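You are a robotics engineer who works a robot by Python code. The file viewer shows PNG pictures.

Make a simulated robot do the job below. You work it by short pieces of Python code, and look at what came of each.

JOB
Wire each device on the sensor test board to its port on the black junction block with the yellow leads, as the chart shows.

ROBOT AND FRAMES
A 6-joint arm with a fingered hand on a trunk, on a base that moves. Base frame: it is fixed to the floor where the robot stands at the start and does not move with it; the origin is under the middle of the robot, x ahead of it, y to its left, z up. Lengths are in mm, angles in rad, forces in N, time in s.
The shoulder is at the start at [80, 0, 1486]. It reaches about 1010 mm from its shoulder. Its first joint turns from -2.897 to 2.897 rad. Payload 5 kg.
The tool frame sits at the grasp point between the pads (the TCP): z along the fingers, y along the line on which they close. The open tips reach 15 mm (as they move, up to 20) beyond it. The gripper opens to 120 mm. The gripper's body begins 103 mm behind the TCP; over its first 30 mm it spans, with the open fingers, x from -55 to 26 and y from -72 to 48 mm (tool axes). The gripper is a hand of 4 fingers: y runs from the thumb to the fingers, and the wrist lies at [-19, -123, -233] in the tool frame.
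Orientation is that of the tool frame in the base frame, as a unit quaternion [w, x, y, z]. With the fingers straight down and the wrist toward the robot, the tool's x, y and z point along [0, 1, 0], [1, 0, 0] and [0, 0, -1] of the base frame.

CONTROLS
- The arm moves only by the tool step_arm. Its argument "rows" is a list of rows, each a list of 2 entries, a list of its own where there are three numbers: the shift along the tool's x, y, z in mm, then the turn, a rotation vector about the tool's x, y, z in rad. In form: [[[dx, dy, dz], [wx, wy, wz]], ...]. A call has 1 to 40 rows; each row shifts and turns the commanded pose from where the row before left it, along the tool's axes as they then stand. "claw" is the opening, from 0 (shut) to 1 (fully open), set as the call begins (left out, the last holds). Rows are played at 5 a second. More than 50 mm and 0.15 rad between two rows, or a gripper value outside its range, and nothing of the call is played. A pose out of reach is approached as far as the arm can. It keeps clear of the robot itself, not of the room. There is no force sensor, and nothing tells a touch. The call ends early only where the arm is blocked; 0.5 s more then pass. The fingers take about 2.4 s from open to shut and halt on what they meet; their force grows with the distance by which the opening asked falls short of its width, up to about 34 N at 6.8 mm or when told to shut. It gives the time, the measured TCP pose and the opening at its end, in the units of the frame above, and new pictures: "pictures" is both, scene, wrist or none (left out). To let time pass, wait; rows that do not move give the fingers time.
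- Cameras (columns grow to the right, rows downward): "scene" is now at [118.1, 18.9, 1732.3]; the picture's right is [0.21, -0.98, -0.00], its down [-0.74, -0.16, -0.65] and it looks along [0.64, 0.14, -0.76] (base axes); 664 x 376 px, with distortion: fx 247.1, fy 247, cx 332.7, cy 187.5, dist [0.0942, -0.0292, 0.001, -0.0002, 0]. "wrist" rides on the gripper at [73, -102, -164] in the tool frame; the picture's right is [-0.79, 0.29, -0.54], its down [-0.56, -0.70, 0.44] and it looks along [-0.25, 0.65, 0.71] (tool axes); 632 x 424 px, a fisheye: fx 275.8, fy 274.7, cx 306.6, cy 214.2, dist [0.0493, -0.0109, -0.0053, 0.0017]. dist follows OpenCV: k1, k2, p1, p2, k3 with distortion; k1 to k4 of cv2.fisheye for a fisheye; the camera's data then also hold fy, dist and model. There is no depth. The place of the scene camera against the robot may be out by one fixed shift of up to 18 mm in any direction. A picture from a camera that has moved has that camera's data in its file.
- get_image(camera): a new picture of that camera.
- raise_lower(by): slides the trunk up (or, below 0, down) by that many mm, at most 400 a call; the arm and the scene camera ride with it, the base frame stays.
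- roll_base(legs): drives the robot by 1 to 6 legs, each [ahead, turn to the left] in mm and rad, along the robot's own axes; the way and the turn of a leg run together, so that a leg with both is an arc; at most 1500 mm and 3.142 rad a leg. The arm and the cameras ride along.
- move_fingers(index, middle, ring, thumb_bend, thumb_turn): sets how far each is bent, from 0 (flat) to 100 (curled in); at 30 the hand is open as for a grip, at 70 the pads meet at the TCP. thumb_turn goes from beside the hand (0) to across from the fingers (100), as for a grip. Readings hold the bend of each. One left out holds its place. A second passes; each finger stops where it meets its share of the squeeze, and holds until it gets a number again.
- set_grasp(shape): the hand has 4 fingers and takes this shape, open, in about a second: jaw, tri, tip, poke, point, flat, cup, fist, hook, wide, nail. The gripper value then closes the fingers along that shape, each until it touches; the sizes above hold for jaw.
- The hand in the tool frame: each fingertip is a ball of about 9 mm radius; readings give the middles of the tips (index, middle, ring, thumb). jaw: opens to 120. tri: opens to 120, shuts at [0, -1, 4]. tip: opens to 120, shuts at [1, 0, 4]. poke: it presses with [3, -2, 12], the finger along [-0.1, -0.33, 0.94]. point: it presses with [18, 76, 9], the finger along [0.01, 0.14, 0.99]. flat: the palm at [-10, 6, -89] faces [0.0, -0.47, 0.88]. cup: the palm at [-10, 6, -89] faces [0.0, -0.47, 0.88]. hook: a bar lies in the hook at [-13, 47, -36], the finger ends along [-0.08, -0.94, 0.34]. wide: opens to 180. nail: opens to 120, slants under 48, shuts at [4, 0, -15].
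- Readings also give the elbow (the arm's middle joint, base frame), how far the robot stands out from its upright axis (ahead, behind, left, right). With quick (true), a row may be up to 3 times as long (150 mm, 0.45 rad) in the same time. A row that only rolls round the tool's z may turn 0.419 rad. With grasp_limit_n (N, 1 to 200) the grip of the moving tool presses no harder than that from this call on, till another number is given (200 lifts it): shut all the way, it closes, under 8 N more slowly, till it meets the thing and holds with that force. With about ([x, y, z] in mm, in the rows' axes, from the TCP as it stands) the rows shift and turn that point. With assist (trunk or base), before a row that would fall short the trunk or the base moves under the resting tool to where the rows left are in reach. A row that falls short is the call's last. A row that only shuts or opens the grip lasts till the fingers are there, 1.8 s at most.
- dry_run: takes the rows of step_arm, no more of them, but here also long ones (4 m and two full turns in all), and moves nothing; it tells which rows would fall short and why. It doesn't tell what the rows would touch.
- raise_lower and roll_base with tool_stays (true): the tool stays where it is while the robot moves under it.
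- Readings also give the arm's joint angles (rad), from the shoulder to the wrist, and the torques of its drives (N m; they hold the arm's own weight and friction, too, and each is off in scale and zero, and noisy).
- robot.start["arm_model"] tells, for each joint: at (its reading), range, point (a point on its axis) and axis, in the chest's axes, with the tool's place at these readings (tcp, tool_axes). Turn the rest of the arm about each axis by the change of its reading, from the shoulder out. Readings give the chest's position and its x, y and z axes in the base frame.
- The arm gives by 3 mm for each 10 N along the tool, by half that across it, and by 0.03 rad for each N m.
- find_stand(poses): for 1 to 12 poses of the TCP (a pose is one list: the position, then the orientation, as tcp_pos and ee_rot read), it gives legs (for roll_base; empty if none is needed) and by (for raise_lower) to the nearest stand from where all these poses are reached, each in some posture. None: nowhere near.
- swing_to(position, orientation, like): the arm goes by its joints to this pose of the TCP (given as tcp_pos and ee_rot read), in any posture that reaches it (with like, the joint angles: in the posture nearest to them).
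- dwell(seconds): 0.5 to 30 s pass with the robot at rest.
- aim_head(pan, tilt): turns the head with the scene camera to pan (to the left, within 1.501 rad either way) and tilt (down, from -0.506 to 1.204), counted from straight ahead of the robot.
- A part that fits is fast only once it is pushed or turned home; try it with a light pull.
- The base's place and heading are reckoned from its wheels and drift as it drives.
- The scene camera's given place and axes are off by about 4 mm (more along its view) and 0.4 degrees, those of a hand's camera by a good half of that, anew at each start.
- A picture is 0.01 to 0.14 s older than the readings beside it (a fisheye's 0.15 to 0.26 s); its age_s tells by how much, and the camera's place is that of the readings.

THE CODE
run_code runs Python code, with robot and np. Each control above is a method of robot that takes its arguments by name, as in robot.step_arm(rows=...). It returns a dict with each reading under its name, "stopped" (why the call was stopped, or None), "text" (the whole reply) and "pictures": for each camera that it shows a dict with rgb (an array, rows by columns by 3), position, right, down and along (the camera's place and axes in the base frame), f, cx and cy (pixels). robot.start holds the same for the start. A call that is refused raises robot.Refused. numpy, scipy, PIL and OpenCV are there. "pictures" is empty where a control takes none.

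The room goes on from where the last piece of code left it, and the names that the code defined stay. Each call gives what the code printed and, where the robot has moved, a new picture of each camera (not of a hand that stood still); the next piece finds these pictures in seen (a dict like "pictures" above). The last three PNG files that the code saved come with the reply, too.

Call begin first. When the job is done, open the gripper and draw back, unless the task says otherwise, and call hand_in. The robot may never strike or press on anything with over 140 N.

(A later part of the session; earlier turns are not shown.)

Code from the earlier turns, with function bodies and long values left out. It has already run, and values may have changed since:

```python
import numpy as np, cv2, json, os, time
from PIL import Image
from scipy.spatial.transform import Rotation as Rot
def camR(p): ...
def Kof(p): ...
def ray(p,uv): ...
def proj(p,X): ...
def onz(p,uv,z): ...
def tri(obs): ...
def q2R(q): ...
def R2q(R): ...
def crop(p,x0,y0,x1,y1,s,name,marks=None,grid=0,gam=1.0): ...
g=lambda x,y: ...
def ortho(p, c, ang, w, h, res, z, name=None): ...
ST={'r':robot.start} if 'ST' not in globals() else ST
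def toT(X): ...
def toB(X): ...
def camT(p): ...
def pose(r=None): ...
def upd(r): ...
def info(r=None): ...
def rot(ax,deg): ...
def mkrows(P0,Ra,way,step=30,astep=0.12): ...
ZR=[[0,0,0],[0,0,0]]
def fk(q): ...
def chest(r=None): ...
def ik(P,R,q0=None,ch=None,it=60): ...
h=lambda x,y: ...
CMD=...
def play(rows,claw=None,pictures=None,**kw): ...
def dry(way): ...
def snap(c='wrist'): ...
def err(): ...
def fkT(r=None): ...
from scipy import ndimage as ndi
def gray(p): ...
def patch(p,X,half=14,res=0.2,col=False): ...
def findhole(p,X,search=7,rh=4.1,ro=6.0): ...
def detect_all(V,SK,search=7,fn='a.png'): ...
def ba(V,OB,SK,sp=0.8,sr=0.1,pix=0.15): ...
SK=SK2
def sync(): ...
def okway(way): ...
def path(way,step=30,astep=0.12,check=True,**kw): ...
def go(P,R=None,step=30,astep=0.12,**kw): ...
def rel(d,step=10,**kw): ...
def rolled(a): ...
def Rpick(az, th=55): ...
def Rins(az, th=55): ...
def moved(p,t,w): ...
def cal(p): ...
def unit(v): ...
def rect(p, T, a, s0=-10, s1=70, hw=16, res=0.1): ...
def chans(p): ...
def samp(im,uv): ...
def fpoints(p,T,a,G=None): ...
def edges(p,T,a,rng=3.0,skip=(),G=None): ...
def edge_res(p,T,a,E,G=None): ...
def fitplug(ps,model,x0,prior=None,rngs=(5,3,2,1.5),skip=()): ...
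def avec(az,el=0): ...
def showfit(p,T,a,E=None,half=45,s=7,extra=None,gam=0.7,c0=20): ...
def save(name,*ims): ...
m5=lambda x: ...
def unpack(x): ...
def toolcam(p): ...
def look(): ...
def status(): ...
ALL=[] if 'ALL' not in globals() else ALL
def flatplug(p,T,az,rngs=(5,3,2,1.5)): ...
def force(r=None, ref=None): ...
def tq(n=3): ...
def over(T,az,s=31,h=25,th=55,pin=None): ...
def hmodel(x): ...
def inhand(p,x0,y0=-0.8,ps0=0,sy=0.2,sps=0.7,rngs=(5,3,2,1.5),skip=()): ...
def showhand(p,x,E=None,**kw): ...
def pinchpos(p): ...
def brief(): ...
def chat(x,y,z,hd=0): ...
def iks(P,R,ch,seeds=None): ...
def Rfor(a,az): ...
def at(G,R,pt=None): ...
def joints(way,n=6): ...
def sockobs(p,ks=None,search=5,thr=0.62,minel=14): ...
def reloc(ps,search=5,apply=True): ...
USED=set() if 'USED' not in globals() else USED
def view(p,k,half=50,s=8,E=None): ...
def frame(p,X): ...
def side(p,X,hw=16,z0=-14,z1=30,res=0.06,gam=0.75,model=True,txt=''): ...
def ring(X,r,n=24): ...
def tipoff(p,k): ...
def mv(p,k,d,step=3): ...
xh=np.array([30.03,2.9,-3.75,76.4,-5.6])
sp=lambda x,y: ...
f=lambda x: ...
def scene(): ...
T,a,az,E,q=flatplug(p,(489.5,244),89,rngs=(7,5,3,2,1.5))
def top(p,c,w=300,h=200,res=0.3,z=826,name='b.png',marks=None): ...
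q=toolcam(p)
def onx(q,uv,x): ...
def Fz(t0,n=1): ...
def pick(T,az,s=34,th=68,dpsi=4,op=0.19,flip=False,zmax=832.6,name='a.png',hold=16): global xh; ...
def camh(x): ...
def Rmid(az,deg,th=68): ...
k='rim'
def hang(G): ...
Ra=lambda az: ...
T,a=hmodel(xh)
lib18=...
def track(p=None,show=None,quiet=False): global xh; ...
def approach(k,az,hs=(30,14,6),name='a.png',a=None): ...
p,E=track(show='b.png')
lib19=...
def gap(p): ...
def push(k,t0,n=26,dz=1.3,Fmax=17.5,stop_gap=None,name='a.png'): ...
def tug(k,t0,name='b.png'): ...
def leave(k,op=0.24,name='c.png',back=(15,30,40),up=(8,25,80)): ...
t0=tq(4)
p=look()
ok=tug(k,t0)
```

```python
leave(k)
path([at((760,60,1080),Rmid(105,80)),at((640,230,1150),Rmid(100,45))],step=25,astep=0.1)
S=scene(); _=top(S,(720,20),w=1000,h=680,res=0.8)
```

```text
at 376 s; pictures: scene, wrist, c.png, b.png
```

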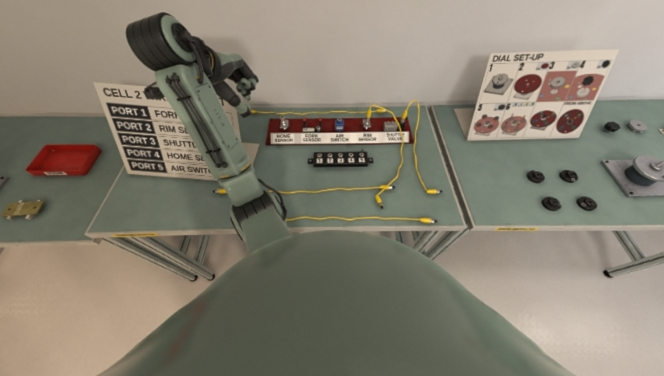

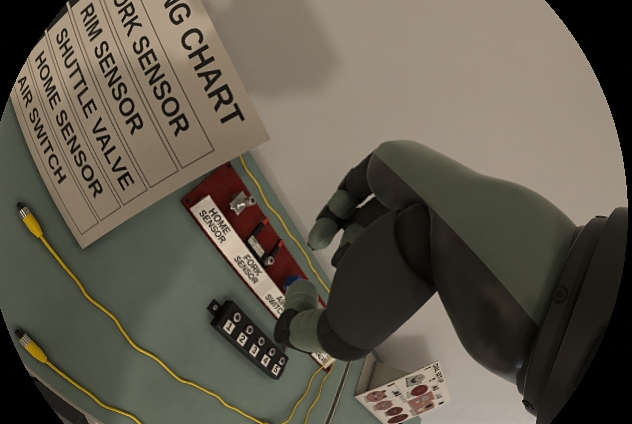

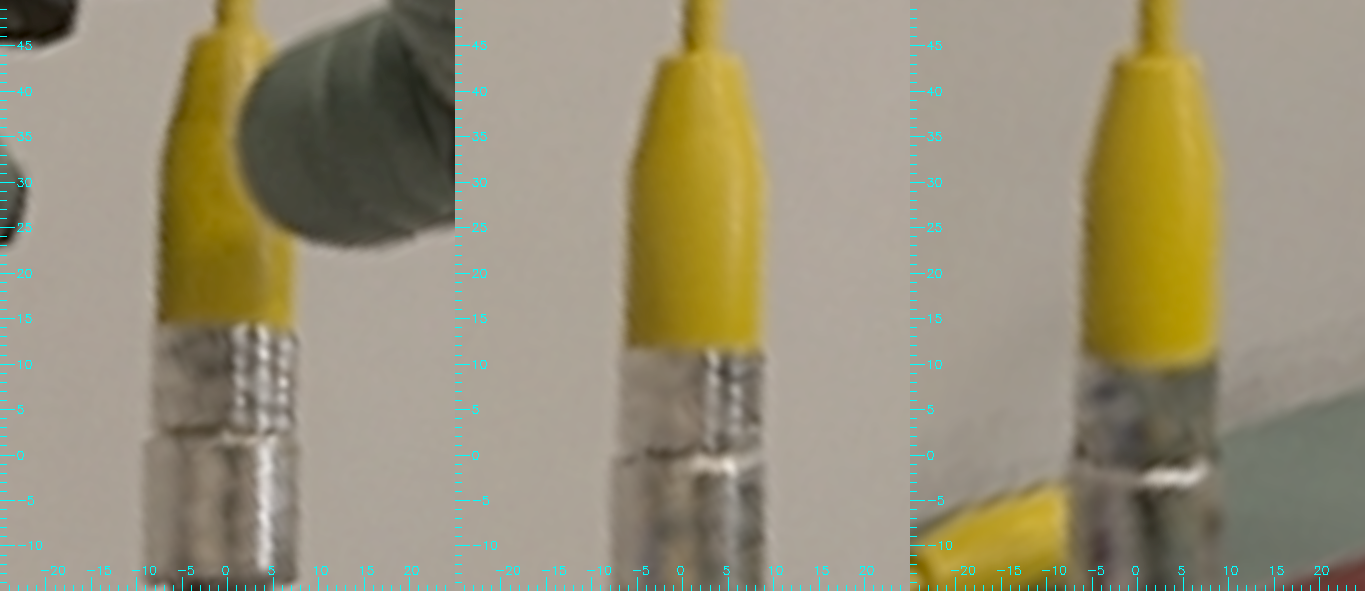

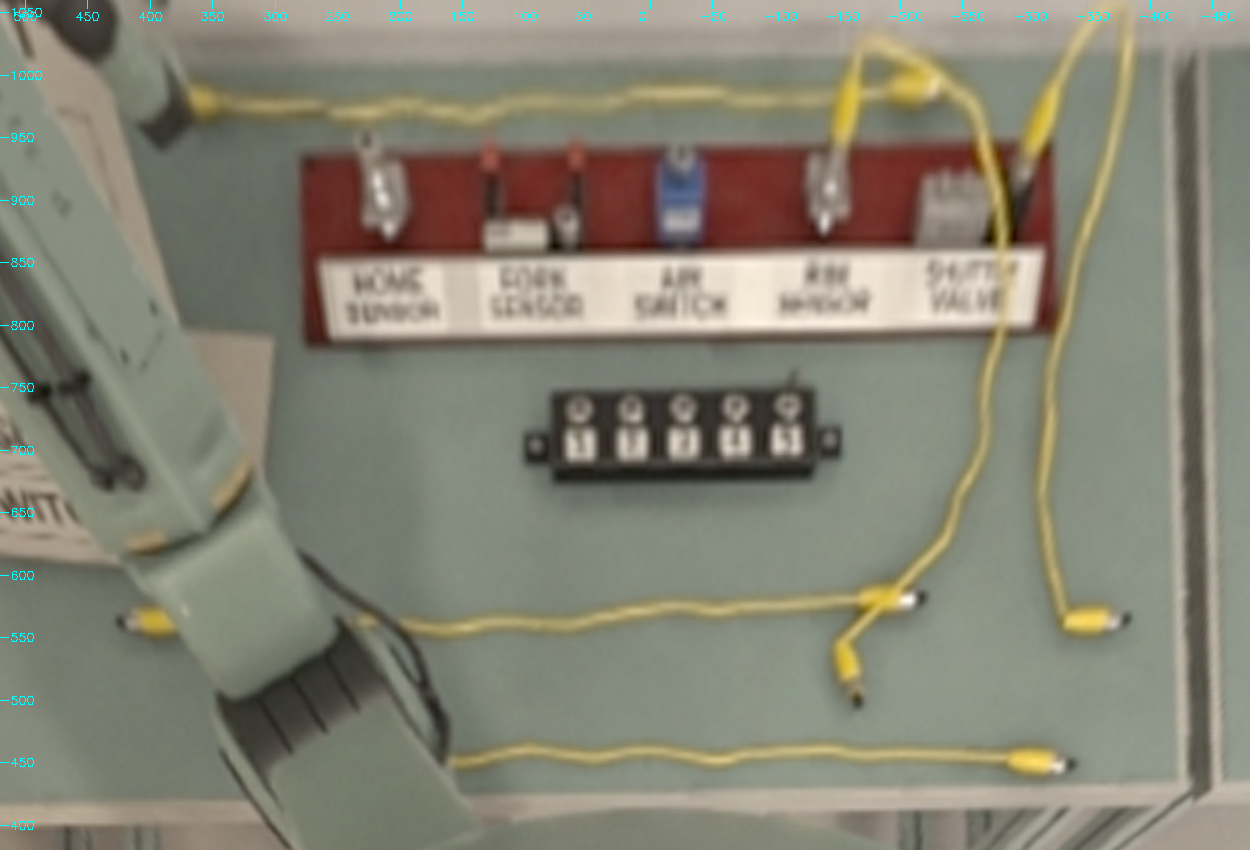

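```python
lib20 = r'''
HS=[('cam',(76,-110,-172),19),('bracket',(45,-90,-165),8),('flange',(-19,-72,-165),38),('wristA',(-19,-98,-200),42),('wrist',(-19,-123,-233),66),
    ('palm',(-15,5,-100),42),('palm2',(-15,-40,-130),42),('knuckI',(8,48,-62),14),('knuckR',(-42,45,-62),14),('ipip',(5,48,-36),10),('rpip',(-42,28,-40),10),('thumbIP',(3,-50,-28),11),('thumbMP',(4,-45,-65),14),('thumbB',(8,-25,-90),21)]
def boxd(X,lo,hi): return np.linalg.norm(np.maximum(np.maximum(np.array(lo)-X,X-np.array(hi)),0))
def obst(X):
    d={'table':boxd(X,(420,-1600,780),(1030,1900,823)),'wall':WALL-X[0],'board':boxd(X,(785,-328,0),(950,278,830)),'strip':boxd(X,(805,-306,0),(835,255,856)),'block':boxd(X,(680,-134,0),(732,76,851)),
       'dial':boxd(X,(840,-1000,0),(1030,-540,1090))}
    zc=np.clip(X[2],823,1086); n=np.array([-0.838,0,0.545]); 
    d['chart']=max(boxd(X,(600,297,0),(792,770,1086)),(X-np.array([601,0,825]))@n)
    for k in SK:
        top=SK[k][2]+(46 if k in USED else 0); r=10 if k[0]=='p' else 16
        d[k]=boxd(X,(SK[k][0]-r,SK[k][1]-r,0),(SK[k][0]+r,SK[k][1]+r,top))
    return d
WALL=1035
def clear(way,n=None,skip=(),warn=12,verbose=True):
    q=np.array(ST['r']['joint angles']);P,R=CMD; worst={}
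    for j,(P1,R1) in enumerate(way):
        R1=R if R1 is None else R1; P1=np.array(P1,float); rv=Rot.from_matrix(R.T@R1).as_rotvec()
        m=n or int(max(2,np.linalg.norm(P1-P)/25,np.linalg.norm(rv)/0.12))
        for i in range(1,m+1):
            Pi=P+(P1-P)*i/m; Ri=R@Rot.from_rotvec(rv*i/m).as_matrix(); q,e,pts=ik(Pi,Ri,q)
            sph=[(nm,Pi+Ri@np.array(c),r) for nm,c,r in HS]+[('forearm',pts[3]+(pts[5]-pts[3])*t,62) for t in (0,.25,.5,.75)]
            for nm,X,r in sph:
                for o,d in obst(X).items():
                    if o not in skip and d-r<worst.get(o,(1e9,))[0]: worst[o]=(round(float(d-r),1),nm,j)
        if verbose: print('  q',q.round(2),'e',round(e,3),'elbow z',int(pts[3][2]))
        P,R=P1,R1
    w={o:v for o,v in sorted(worst.items(),key=lambda t:t[1][0]) if v[0]<60}
    if verbose: print('  clearance',w)
    return min([v[0] for v in worst.values()])
def safe(way,step=25,astep=0.1,margin=12,skip=(),**kw):
    if clear(way,skip=skip)<margin: raise RuntimeError('too close')
    return path(way,step=step,astep=astep,**kw)
def trunk(z,stay=True):
    dz=z-chest()[0][2]
    if abs(dz)<5: return
    dz=float(min(dz,ST['r']['trunk travel left (down, up)'][1]))
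    upd(robot.raise_lower(by=dz,tool_stays=stay))
    if not stay: CMD[0]=CMD[0]+[0,0,dz]
    print('trunk',chest()[0][2],err()[0])
'''
open('lib20.py','w').write(lib20); exec(lib20)
clear([(CMD[0],CMD[1])])
trunk(1486)
w=[at((560,200,1050),Rmid(95,15)),at((452,255,900),Rpick(95,68))]; safe(w)
p=look(); T,a,az,E,q=flatplug(p,(452,304),91,rngs=(7,5,3,2,1.5)); print(T,az,q); save('a.png',showfit(p,T,a,E))
```

```text
q [-0.56  0.77  0.    1.86 -0.61 -2.01 -0.19] e 0.012 elbow z 1079
  clearance {}
trunk 1344.5 [-0.445 -0.915 -7.157]
  q [-0.37  0.4   0.    2.24 -0.08 -1.98  0.26] e 0.0 elbow z 984
  q [-0.5  -0.11  0.    2.27  0.03 -1.42  0.55] e 0.0 elbow z 935
  clearance {}
DRY: would fall short: row 1 (row 1: joint 5 at its end (1 is at the shoulder); short by 122.0 mm and 0.489 rad; another posture of the arm reaches the last pose; with assist the robot looks for a place from which the rows are in reach)
fingertips at the last pose, as now bent (base frame): [[628.0, 258.0, 893.0], [615.0, 221.0, 926.0], [621.0, 197.0, 927.0], [584.0, 237.0, 894.0]]
Traceback (most recent call last):
  File "code67", line 46, in <module>
    w=[at((560,200,1050),Rmid(95,15)),at((452,255,900),Rpick(95,68))]; safe(w)
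                                                                       ~~~~^^^
RuntimeError: not in reach
at 377 s; pictures: scene, wrist
```

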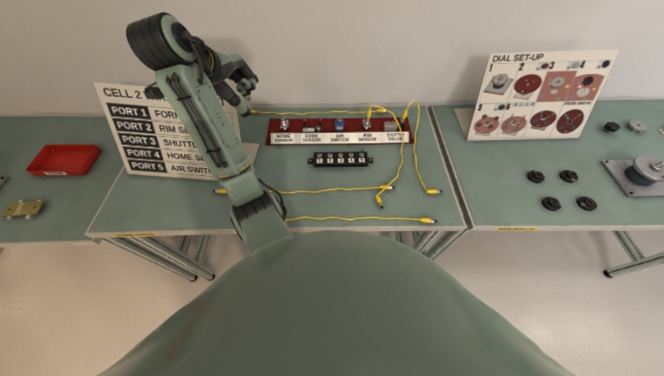

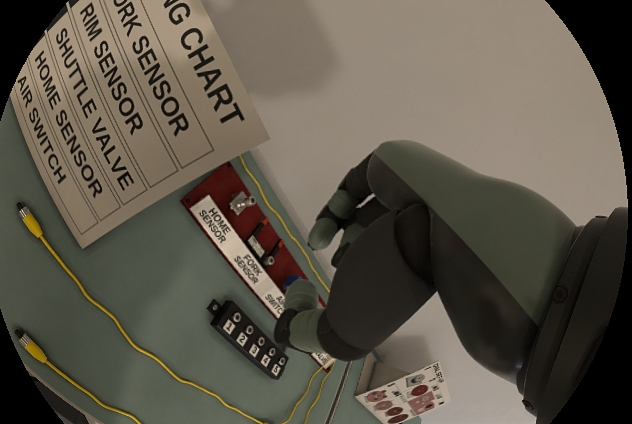

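```python
def trunk(z,stay=True):
    dz=z-chest()[0][2]
    if abs(dz)<5: return
    dz=float(min(dz,ST['r']['trunk travel left (down, up)'][1]))
    upd(robot.raise_lower(by=dz,tool_stays=stay)); sync(); print('trunk',chest()[0][2])
trunk(1486,False); play([ZR]); print(err())
w=[at((590,160,1100),Rmid(100,45)),at((540,200,990),Rmid(95,15)),at((452,255,900),Rpick(95,68))]; safe(w)
p=look(); T,a,az,E,q=flatplug(p,(452,304),91,rngs=(7,5,3,2,1.5)); print(T,az,q,err()); save('a.png',showfit(p,T,a,E))
```

```text
trunk 1484.8
(array([-0.479, -0.142,  0.5  ]), array([-0.086, -0.072,  0.011]))
  q [-0.49  0.29  0.    2.02 -0.51 -1.72 -0.06] e 0.0 elbow z 1106
  q [-0.39  0.04  0.    2.02 -0.09 -1.4   0.33] e 0.0 elbow z 1079
  q [-0.5  -0.2   0.    1.93  0.04 -0.99  0.53] e 0.0 elbow z 1078
  clearance {}
[451.168 302.595 829.6  ] 88.92322008890267 (76, 0.1) (array([ 1.297, -3.893,  0.158]), array([-0.123, -0.087,  0.016]))
at 384 s; pictures: scene, wrist, a.png
```

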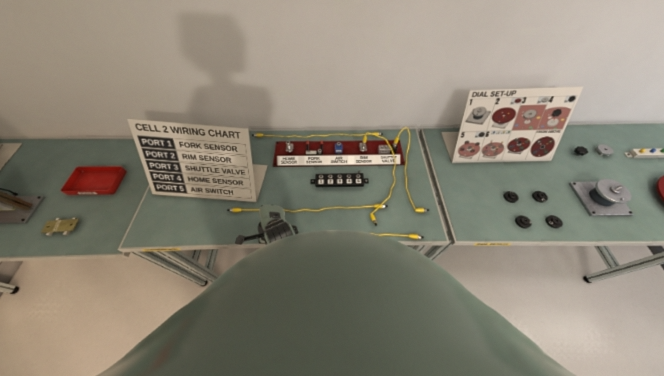

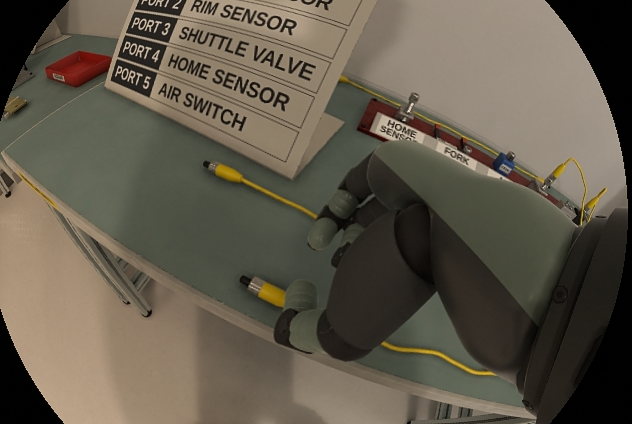

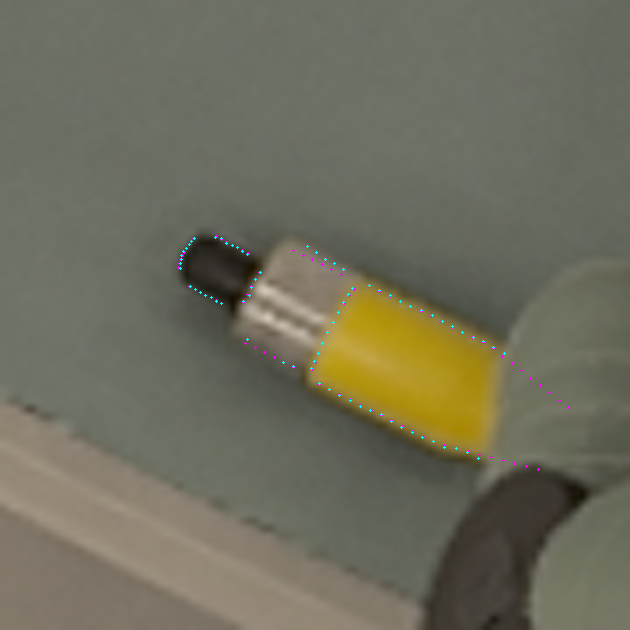

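```python
pick(T,az,th=65,dpsi=4)
```

```text
plug [450.018 302.109 829.6  ] 89.39961310905612 (75, 0.19) [ -0.862   2.39  -18.889]
touch 5 [0.725 1.702 3.174] contact z 829.9 [451.625 266.932 830.038] open 23.7 idx [3.7, 20.8, -14.7] thumb [4.2, -20.6, -17.2]
hand [35.127  1.112 -4.313 64.465 -0.752] (73, 0.18) tip [444.773 301.148 834.678] axis [-0.066  0.998 -0.016] camh 37 open 8.2 idx [5.1, 10.9, -15.3] thumb [3.1, -16.9, -17.6]
hand [35.127  1.086 -4.317 64.44  -0.761] (73, 0.18) tip [444.763 301.147 834.689] axis [-0.066  0.998 -0.017] camh 37 open 8.2 idx [5.1, 10.9, -15.3] thumb [3.1, -16.9, -17.6]
at 398 s; pictures: scene, wrist, a.png
```

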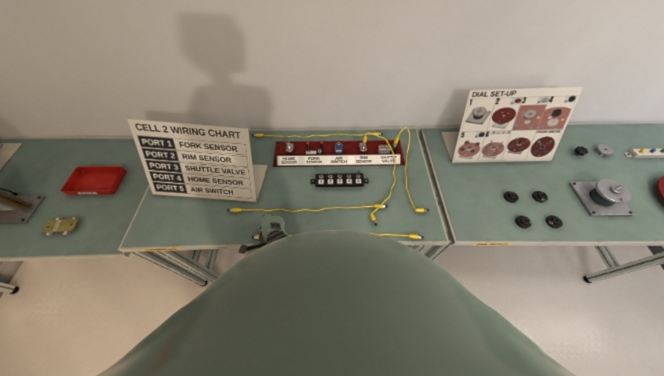

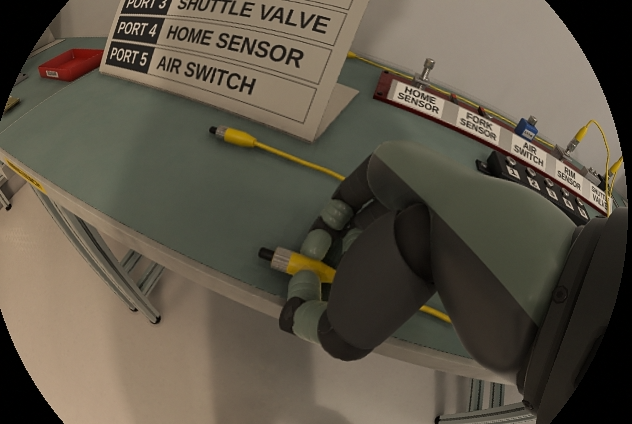

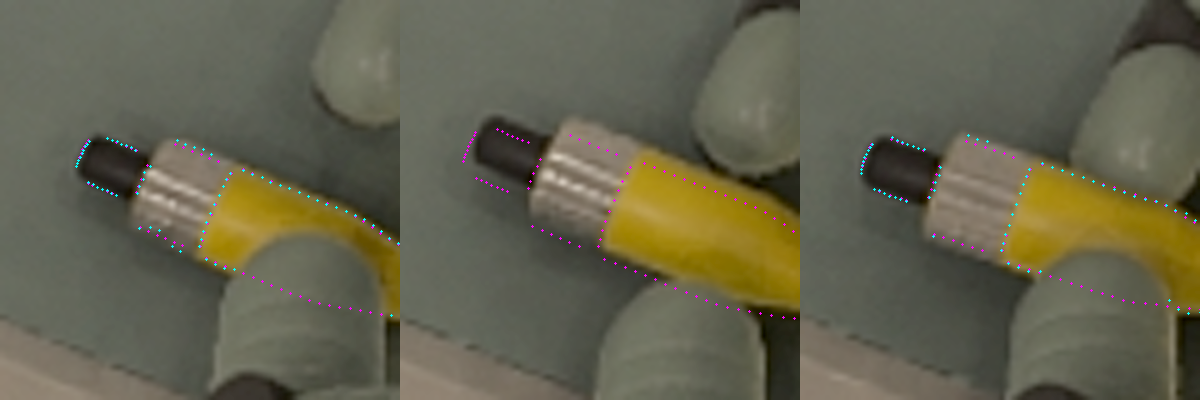

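```python
T,a=hmodel(xh); Ra=lambda az:Rfor(a,az)
rel([3,0,30],step=10)
w=[at((490,215,960),Rmid(95,15,65)),at((540,150,1100),Rmid(98,55,65)),at((580,150,1260),Ra(100),T),at((610,270,1375),Ra(105),T)]
clear(w); print(dry(w)[:200])
```

```text
q [-0.45 -0.09  0.    2.06 -0.09 -1.3   0.42] e 0.0 elbow z 1075
  q [-0.59  0.21  0.    2.12 -0.69 -1.78 -0.07] e 0.0 elbow z 1094
  q [-0.73  0.54  0.    1.98 -1.25 -1.77 -0.65] e 0.0 elbow z 1154
  q [-0.85  0.89  0.    1.68 -1.29 -1.8  -0.69] e 0.0 elbow z 1258
  clearance {}
every row is in reach
fingertips at the last pose, as now bent (base frame): [[759.0, 325.0, 1410.0], [723.0, 351.0, 1447.0], [722.0, 347.0, 1470.0], [736.0, 309.0, 1412.0]]
at 400 s; pictures: scene, wrist
```

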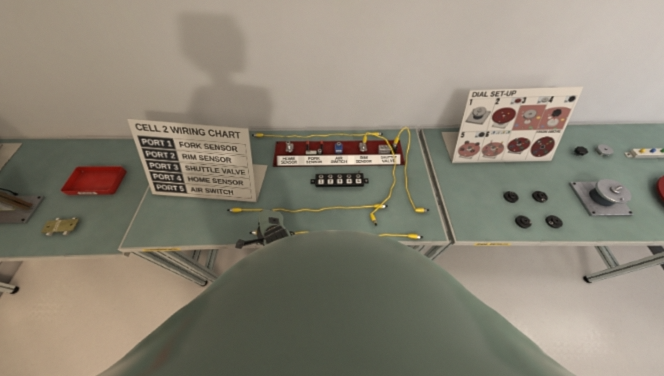

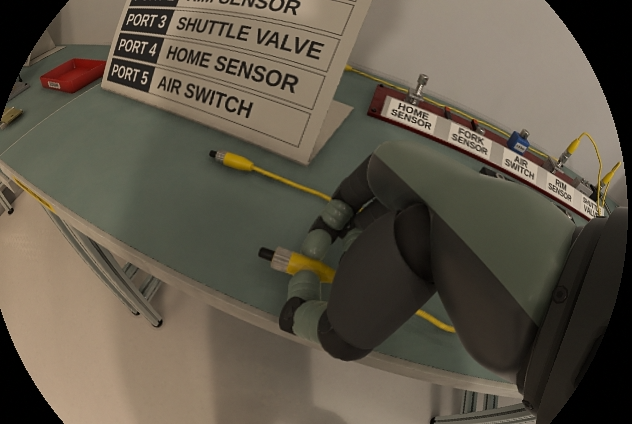

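```python
path(w[:3],step=16,astep=0.08); S=scene(); i1=top(S,(620,20),w=900,h=480,res=1.0,name=None)
path([at((575,150,1380),Ra(100),T)],step=12); path([at((615,275,1375),Ra(105),T)],step=10); robot.dwell(seconds=1); p,E=track()
S=scene(); i2=top(S,(620,20),w=900,h=480,res=1.0,z=870,name=None); Image.fromarray(np.vstack([i1,i2])).save('b.png')
```

```text
hand [35.407  1.674 -4.109 69.213 -1.404] (64, 0.13) tip [ 613.868  274.426 1375.198] axis [-0.032  0.071 -0.997] camh 22 open 7.2 idx [4.8, 10.9, -13.4] thumb [3.1, -16.9, -17.6]
at 415 s; pictures: scene, wrist, b.png
```

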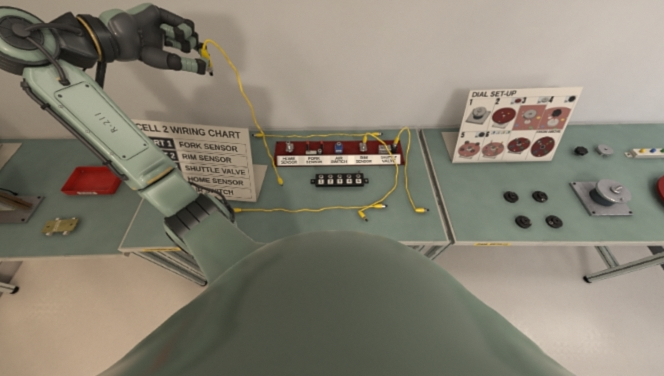

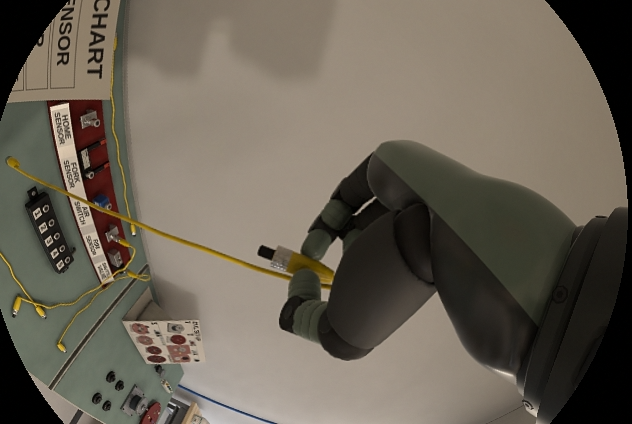

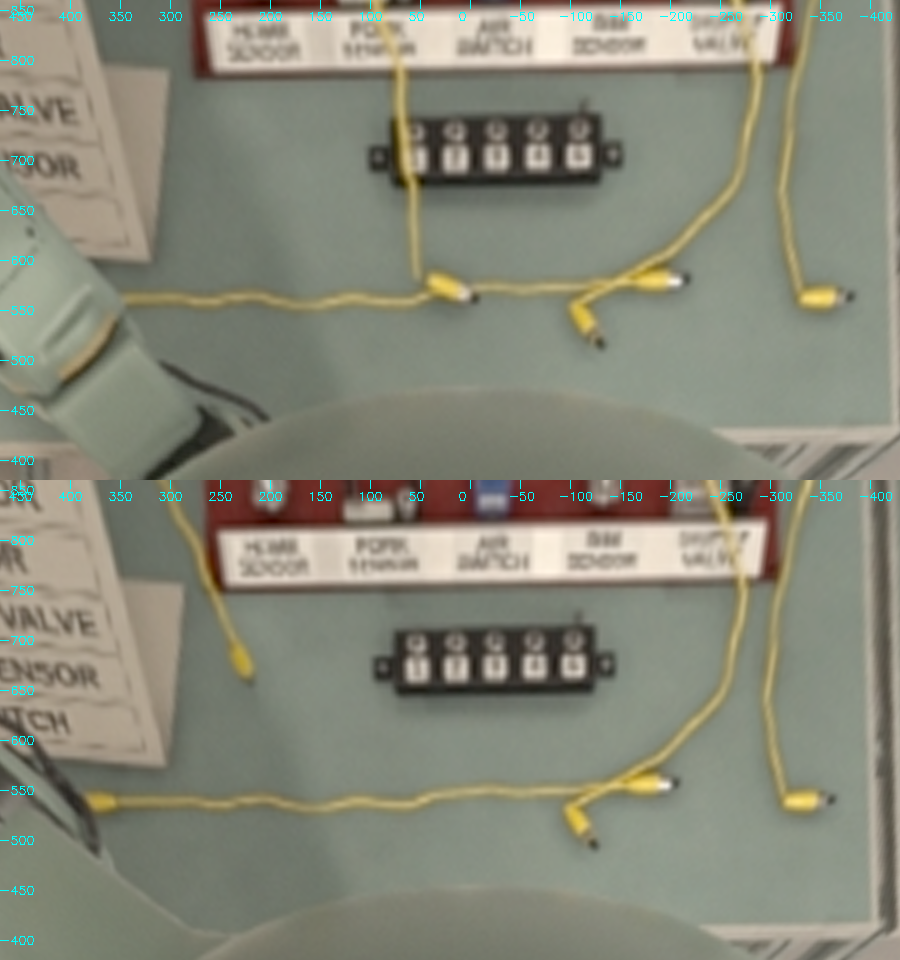

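```python
X,e=tri([(S,(281,181)),(p,(12,163))]); print(X,e); tipw=p['P']+p['R']@hmodel(xh)[0]; off=X-[0,0,37]-tipw; print(off)
dx=635-X[0]; z0=823-off[2]; xh0=tipw[0]+dx
w=[at((xh0,275,z0+5),Ra(105),T),at((xh0,235,z0-30),Ra(105),T),at((xh0,130,z0-75),Ra(105),T),at((xh0,30,z0-130),Ra(106),T)]
safe(w,step=10); S=scene(); p,E=track(); _=top(S,(680,20),w=900,h=480,res=0.9)
```

```text
[646.157 207.833 907.974] [0.14, 0.3]
[  32.289  -66.593 -504.224]
  q [-0.87  0.81  0.    1.69 -1.29 -1.79 -0.62] e 0.0 elbow z 1231
  q [-0.82  0.7   0.    1.8  -1.25 -1.76 -0.63] e 0.0 elbow z 1197
  q [-0.66  0.5   0.    2.03 -1.13 -1.69 -0.69] e 0.0 elbow z 1145
  q [-0.46  0.29  0.    2.17 -0.96 -1.54 -0.7 ] e 0.0 elbow z 1106
  clearance {}
hand [35.681  1.524 -4.521 69.455 -0.182] (68, 0.11) tip [ 601.816   29.733 1199.203] axis [-0.013  0.081 -0.997] camh 24 open 7.1 idx [5.8, 10.5, -15.5] thumb [3.6, -17.1, -15.5]
at 426 s; pictures: scene, wrist, b.png
```

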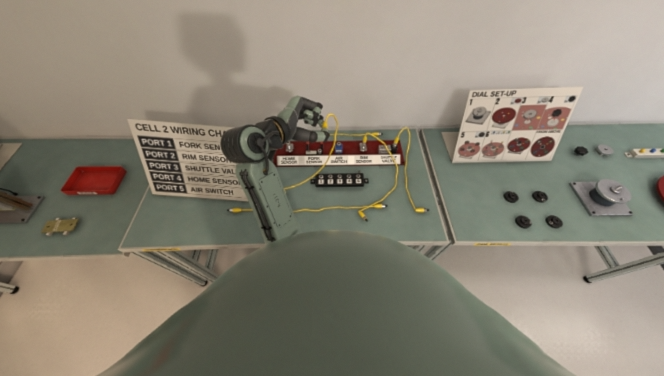

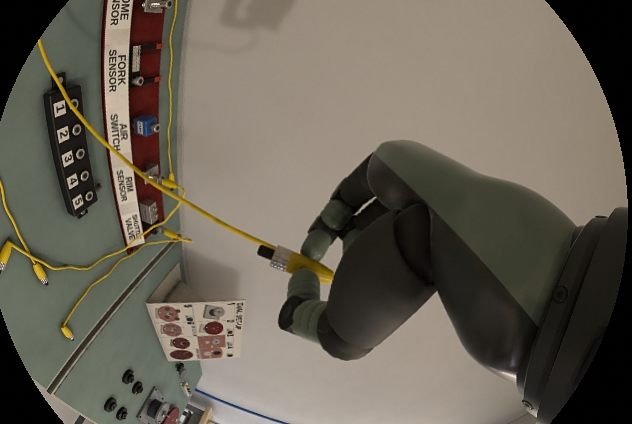

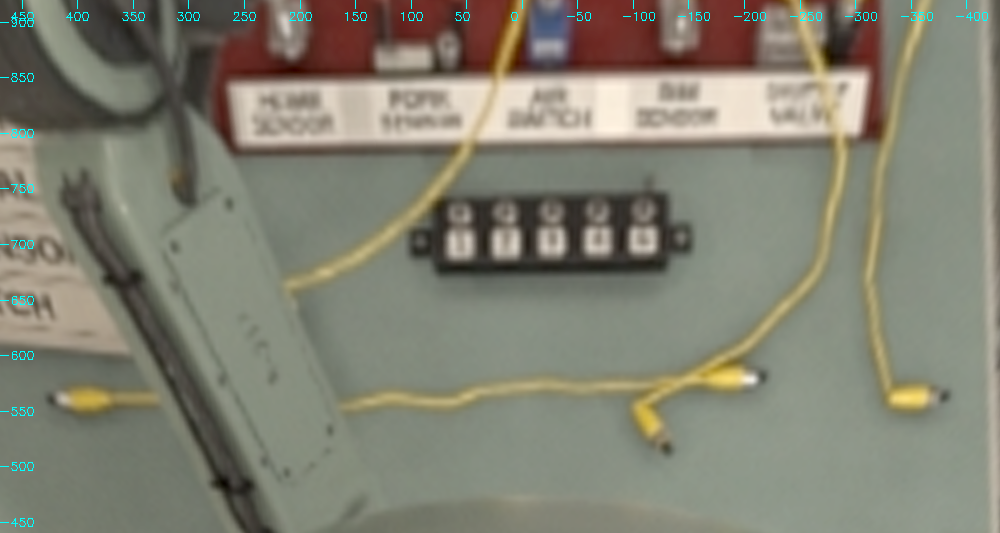

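```python
w=[at((600,-110,1180),Ra(108),T),at((640,-150,1120),Ra(110),T)]
safe(w,step=12); S=scene(); i1=top(S,(680,20),w=900,h=480,res=0.9,name=None)
w=[at((740,-130,1040),Ra(112),T)]; safe(w,step=12); trunk(1340); p,E=track(); ps=[p]
S=scene(); i2=top(S,(680,20),w=900,h=480,res=0.9,name=None); Image.fromarray(np.vstack([i1,i2])).save('b.png')
```

```text
q [-0.09  0.17  0.    2.29 -0.62 -1.35 -0.88] e 0.0 elbow z 1089
  q [ 0.04  0.14  0.    2.1  -0.51 -1.11 -0.86] e 0.0 elbow z 1086
  clearance {}
  q [ 0.01  0.28  0.    1.66 -0.62 -0.85 -0.66] e 0.0 elbow z 1103
  clearance {}
trunk 1340.3
hand [35.213  2.189 -4.297 68.598 -3.97 ] (68, 0.11) tip [ 740.08  -133.758 1043.511] axis [-0.074  0.039 -0.997] camh 20 open 6.9 idx [5.8, 10.5, -15.5] thumb [2.6, -17.0, -15.7]
at 436 s; pictures: scene, wrist, b.png
```

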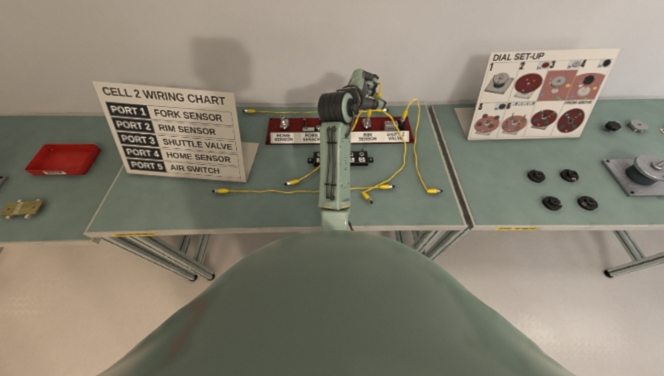

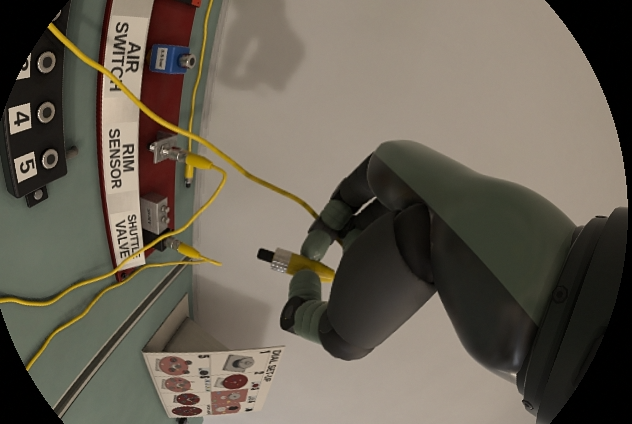

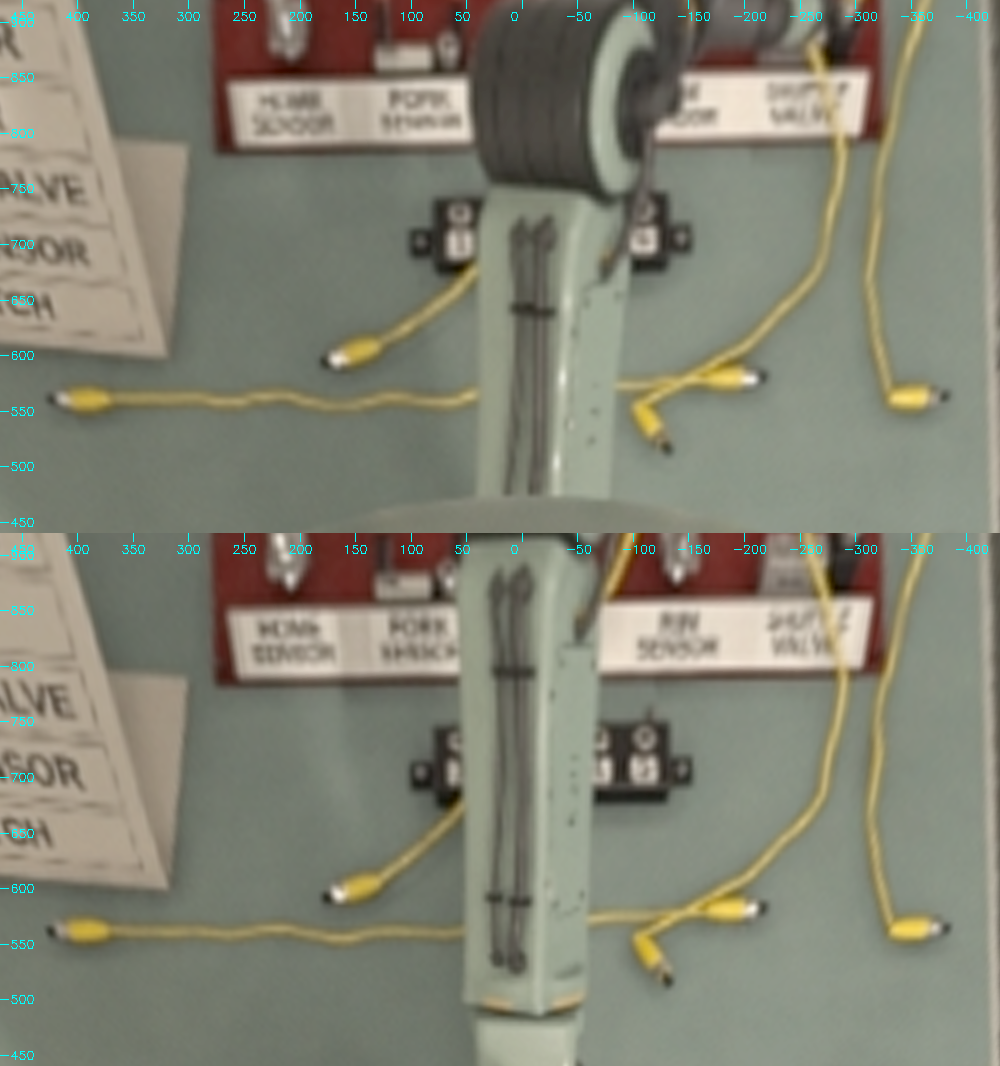

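```python
T,a=hmodel(xh); R1=Rfor(a,112)
def lean(R,azim,deg): return rot(np.cross([0,0,1.],avec(azim)),deg)@R
w=[at((800,-70,1090),R1,T),at((810,-60,1110),lean(R1,250,40),T),at((815,-50,1125),lean(R1,250,75),T)]
safe(w,step=12,astep=0.09); robot.dwell(seconds=1); S=scene(); i1=crop(S,260,40,440,220,4,None); p1=look()
w=[at((820,-45,1100),lean(R1,240,40),T),at((835,-40,1050),R1,T)]
safe(w,step=12,astep=0.07); S=scene(); i2=crop(S,260,40,440,220,4,None); p,E=track(); ps.append(p); save('a.png',i1,i2)
```

```text
q [-0.12  0.58  0.    1.72 -0.66 -1.13 -0.79] e 0.0 elbow z 1020
  q [ 0.03  0.57  0.    1.84 -0.28 -1.15 -0.37] e 0.0 elbow z 1019
  q [ 0.15  0.5   0.    1.87  0.01 -1.    0.05] e 0.0 elbow z 1001
  clearance {}
  q [-0.03  0.52  0.    1.81 -0.43 -0.99 -0.26] e 0.0 elbow z 1005
  q [-0.16  0.61  0.    1.52 -0.76 -1.03 -0.63] e 0.0 elbow z 1029
  clearance {}
hand [35.549  2.273 -4.384 72.084 -4.61 ] (68, 0.2) tip [ 832.763  -38.18  1049.748] axis [-0.032  0.053 -0.998] camh 9 open 6.8 idx [5.8, 10.5, -15.5] thumb [2.6, -17.0, -15.7]
at 446 s; pictures: scene, wrist, a.png
```

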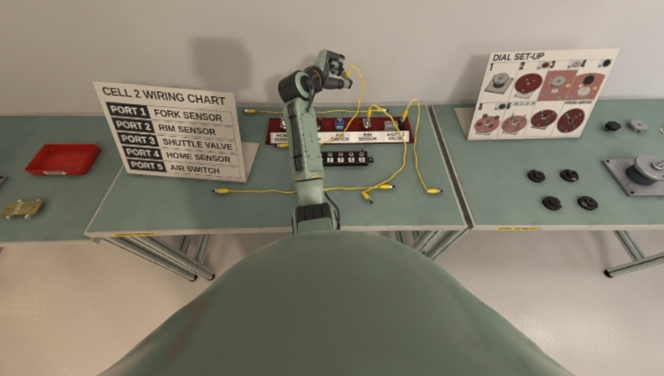

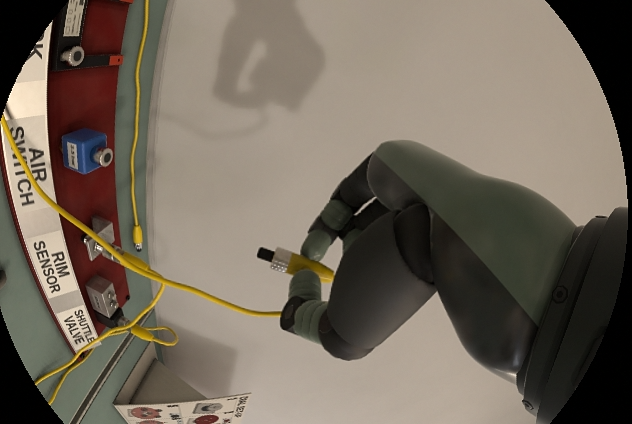

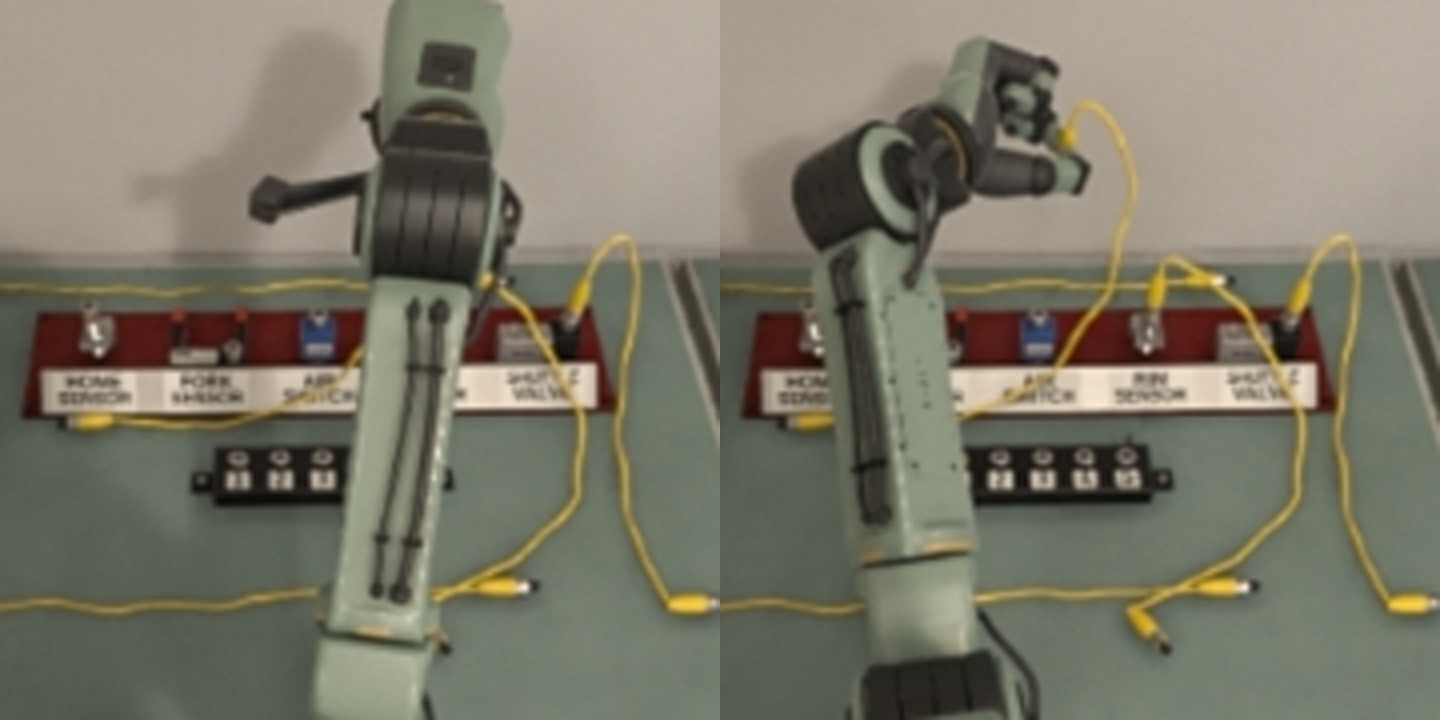

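```python
k='air'; T,a=hmodel(xh)
w=[at(SK[k]+[-5,0,100],Rfor(a,114),T),at(SK[k]+[0,0,55],Rfor(a,115),T)]
clear(w+[at(SK[k]+[0,0,-16],Rfor(a,115),T)],skip=(k,))
for w_ in w: path([w_],step=10,astep=0.04); p,E=track(); ps.append(p)
reloc(ps,apply=False)
p=approach(k,115)
```

```text
q [-0.19  0.6   0.    1.32 -0.93 -0.84 -0.44] e 0.0 elbow z 1025
  q [-0.18  0.58  0.    1.21 -1.01 -0.75 -0.32] e 0.0 elbow z 1021
  q [-0.18  0.58  0.    1.   -1.22 -0.66 -0.03] e 0.0 elbow z 1021
  clearance {'block': (13.4, 'cam', 2), 'p1': (20.7, 'cam', 2), 'table': (37.9, 'cam', 2), 'strip': (42.8, 'thumbIP', 2), 'p2': (53.8, 'cam', 2), 'fork': (57.4, 'thumbB', 2)}
hand [35.563  2.308 -4.376 71.891 -4.693] (68, 0.2) tip [860.214 -19.057 988.226] axis [-0.006  0.002 -1.   ] camh 10 open 6.8 idx [5.8, 10.5, -15.5] thumb [2.6, -17.0, -15.7]
hand [35.576  2.246 -4.437 71.707 -4.811] (68, 0.2) tip [863.032 -20.865 945.046] axis [-0.004 -0.004 -1.   ] camh 10 open 6.8 idx [5.8, 10.5, -15.5] thumb [2.6, -17.0, -15.7]
reloc [ 0.197 -0.38   0.126  0.023] [['p3', 'p4', 'p5', 'air'], ['fork', 'air'], ['fork', 'air'], ['fork']] res 0.2
hand [35.605  2.248 -4.447 72.094 -5.175] (67, 0.2) tip [864.785 -22.863 918.103] axis [-0.007  0.003 -1.   ] camh 8 open 6.8 idx [5.8, 10.5, -15.5] thumb [2.6, -17.0, -15.7]
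   off [-0.188  0.847 28.793] [-0.415  0.077]
hand [35.592  2.293 -4.442 71.708 -5.016] (67, 0.19) tip [866.696 -21.552 903.052] axis [ 0.001 -0.004 -1.   ] camh 10 open 6.8 idx [5.8, 10.5, -15.5] thumb [2.6, -17.0, -15.7]
   off [ 0.604 -1.331 13.743] [0.177 0.135]
hand [35.571  2.242 -4.452 71.44  -4.874] (68, 0.2) tip [865.311 -23.043 895.77 ] axis [ 0.005 -0.007 -1.   ] camh 11 open 6.8 idx [5.8, 10.5, -15.5] thumb [2.6, -17.0, -15.7]
   off [0.346 0.692 6.461] [0.469 0.144]
at 455 s; pictures: scene, wrist, a.png
```

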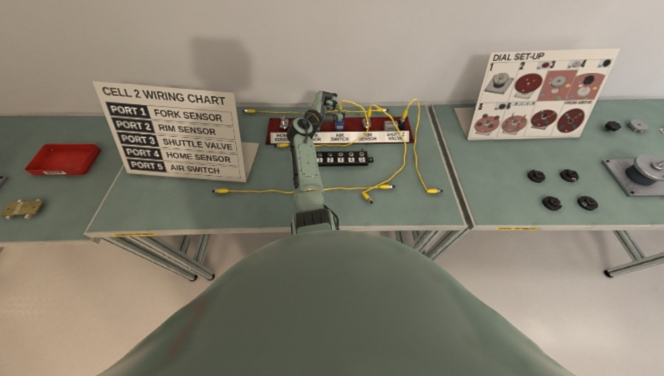

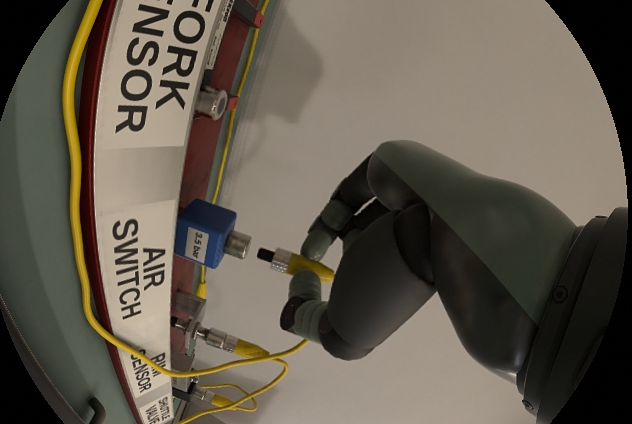

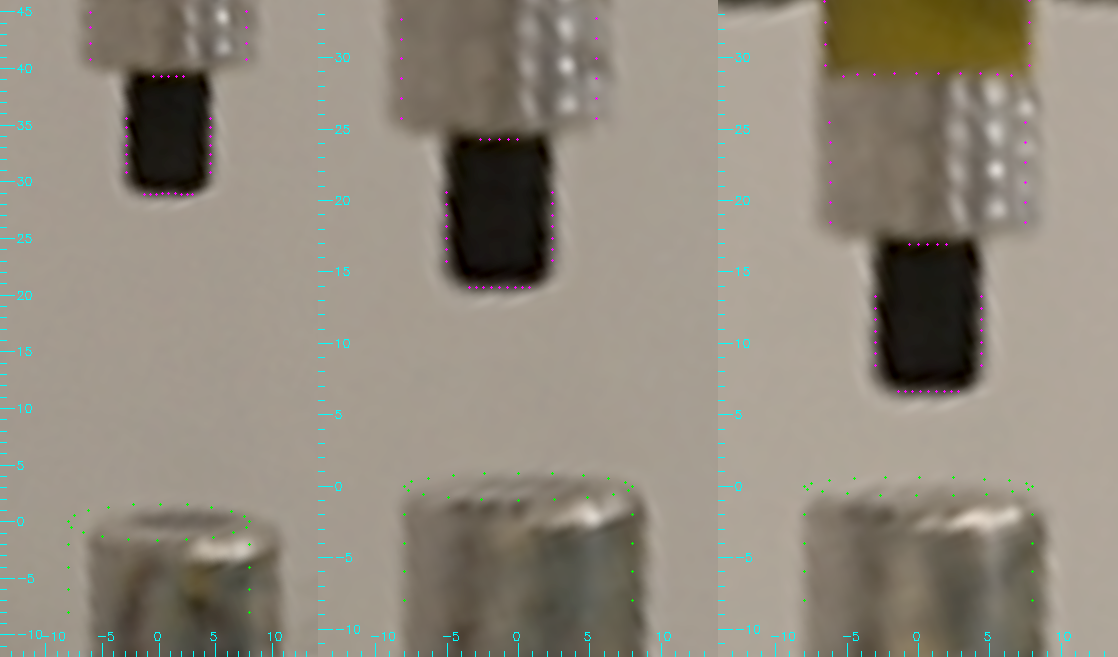

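```python
def seat(k,d,grip=20):
    mv(ALL[-1],k,d); t0=tq(4); look(); push(k,t0,stop_gap=8.2,n=9)
    if gap(ALL[-1])>=8.2: return False
    play([ZR]*3,claw=0.0,grasp_limit_n=grip); look()
    ok=push(k,t0); print('home',ok)
    if ok: ok=tug(k,t0); print('fast',ok)
    ST['t0']=t0; return ok
ok=seat(k,[0.1,-0.15,-5])
```

```text
0 [-0.7 -0.2  0.9] F [ 0.7 -0.1 -0.6] gap 10.7 6.8
1 [-0.4 -0.5 -0.3] F [-0.3  0.3 -0.4] gap 10.0 6.8
2 [-0.6  0.4 -1.3] F [ 0.4 -0.2  1.2] gap 9.7 6.8
3 [ 0.2 -0.5 -3.2] F [ 0.4 -0.6  2.4] gap 8.9 6.4
4 [-0.2 -0.7 -3.7] F [-0.5  0.1  3.5] gap 8.6 5.3
5 [ 0.3 -0.  -5.1] F [ 1.8 -1.   3.6] gap 8.1 5.2
0 [ 0.6  0.6 -5.4] F [ 0.7 -0.9  3.9] gap 7.6 5.3
1 [ 0.5  0.4 -5.7] F [ 0.7 -0.4  4.7] gap 6.5 5.3
2 [ 0.8  0.  -6.8] F [-0.2 -0.6  6.2] gap 6.3 5.3
3 [ 0.6 -1.  -6. ] F [ 0.4 -0.5  7.2] gap 5.4 5.1
4 [ 0.4 -0.3 -7.1] F [-0.2  0.   8.9] gap 5.6 5.8
5 [ 0.5 -0.2 -7.8] F [ 1.  -0.1  9.4] gap 4.7 5.8
6 [ 1.8 -0.2 -8.8] F [-1.2  0.9 11.1] gap 4.8 5.9
7 [ 0.6 -0.8 -9.2] F [ 0.1  0.3 12.2] gap 4.4 5.4
8 [  0.5  -0.  -11.9] F [0.1 0.  9.2] gap 2.3 5.5
9 [  0.7   0.3 -11.4] F [-0.6  1.2 10.4] gap 1.0 5.4
10 [  1.    0.6 -11.3] F [-1.4  1.3 12.8] gap 0.7 6.0
home True
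tug F 6.7 gap 1.0 [  0.3   0.4 -12.2]
tug F 1.3 gap 0.2 [ -0.8   0.5 -11.1]
tug F -0.7 gap 0.6 [ -0.8   0.5 -10.8]
tug F -1.2 gap 0.4 [ -0.8   0.6 -10.6]
tug F -2.9 gap 0.1 [ -0.9   1.5 -10.6]
fast True
at 470 s; pictures: scene, wrist, a.png, b.png
```

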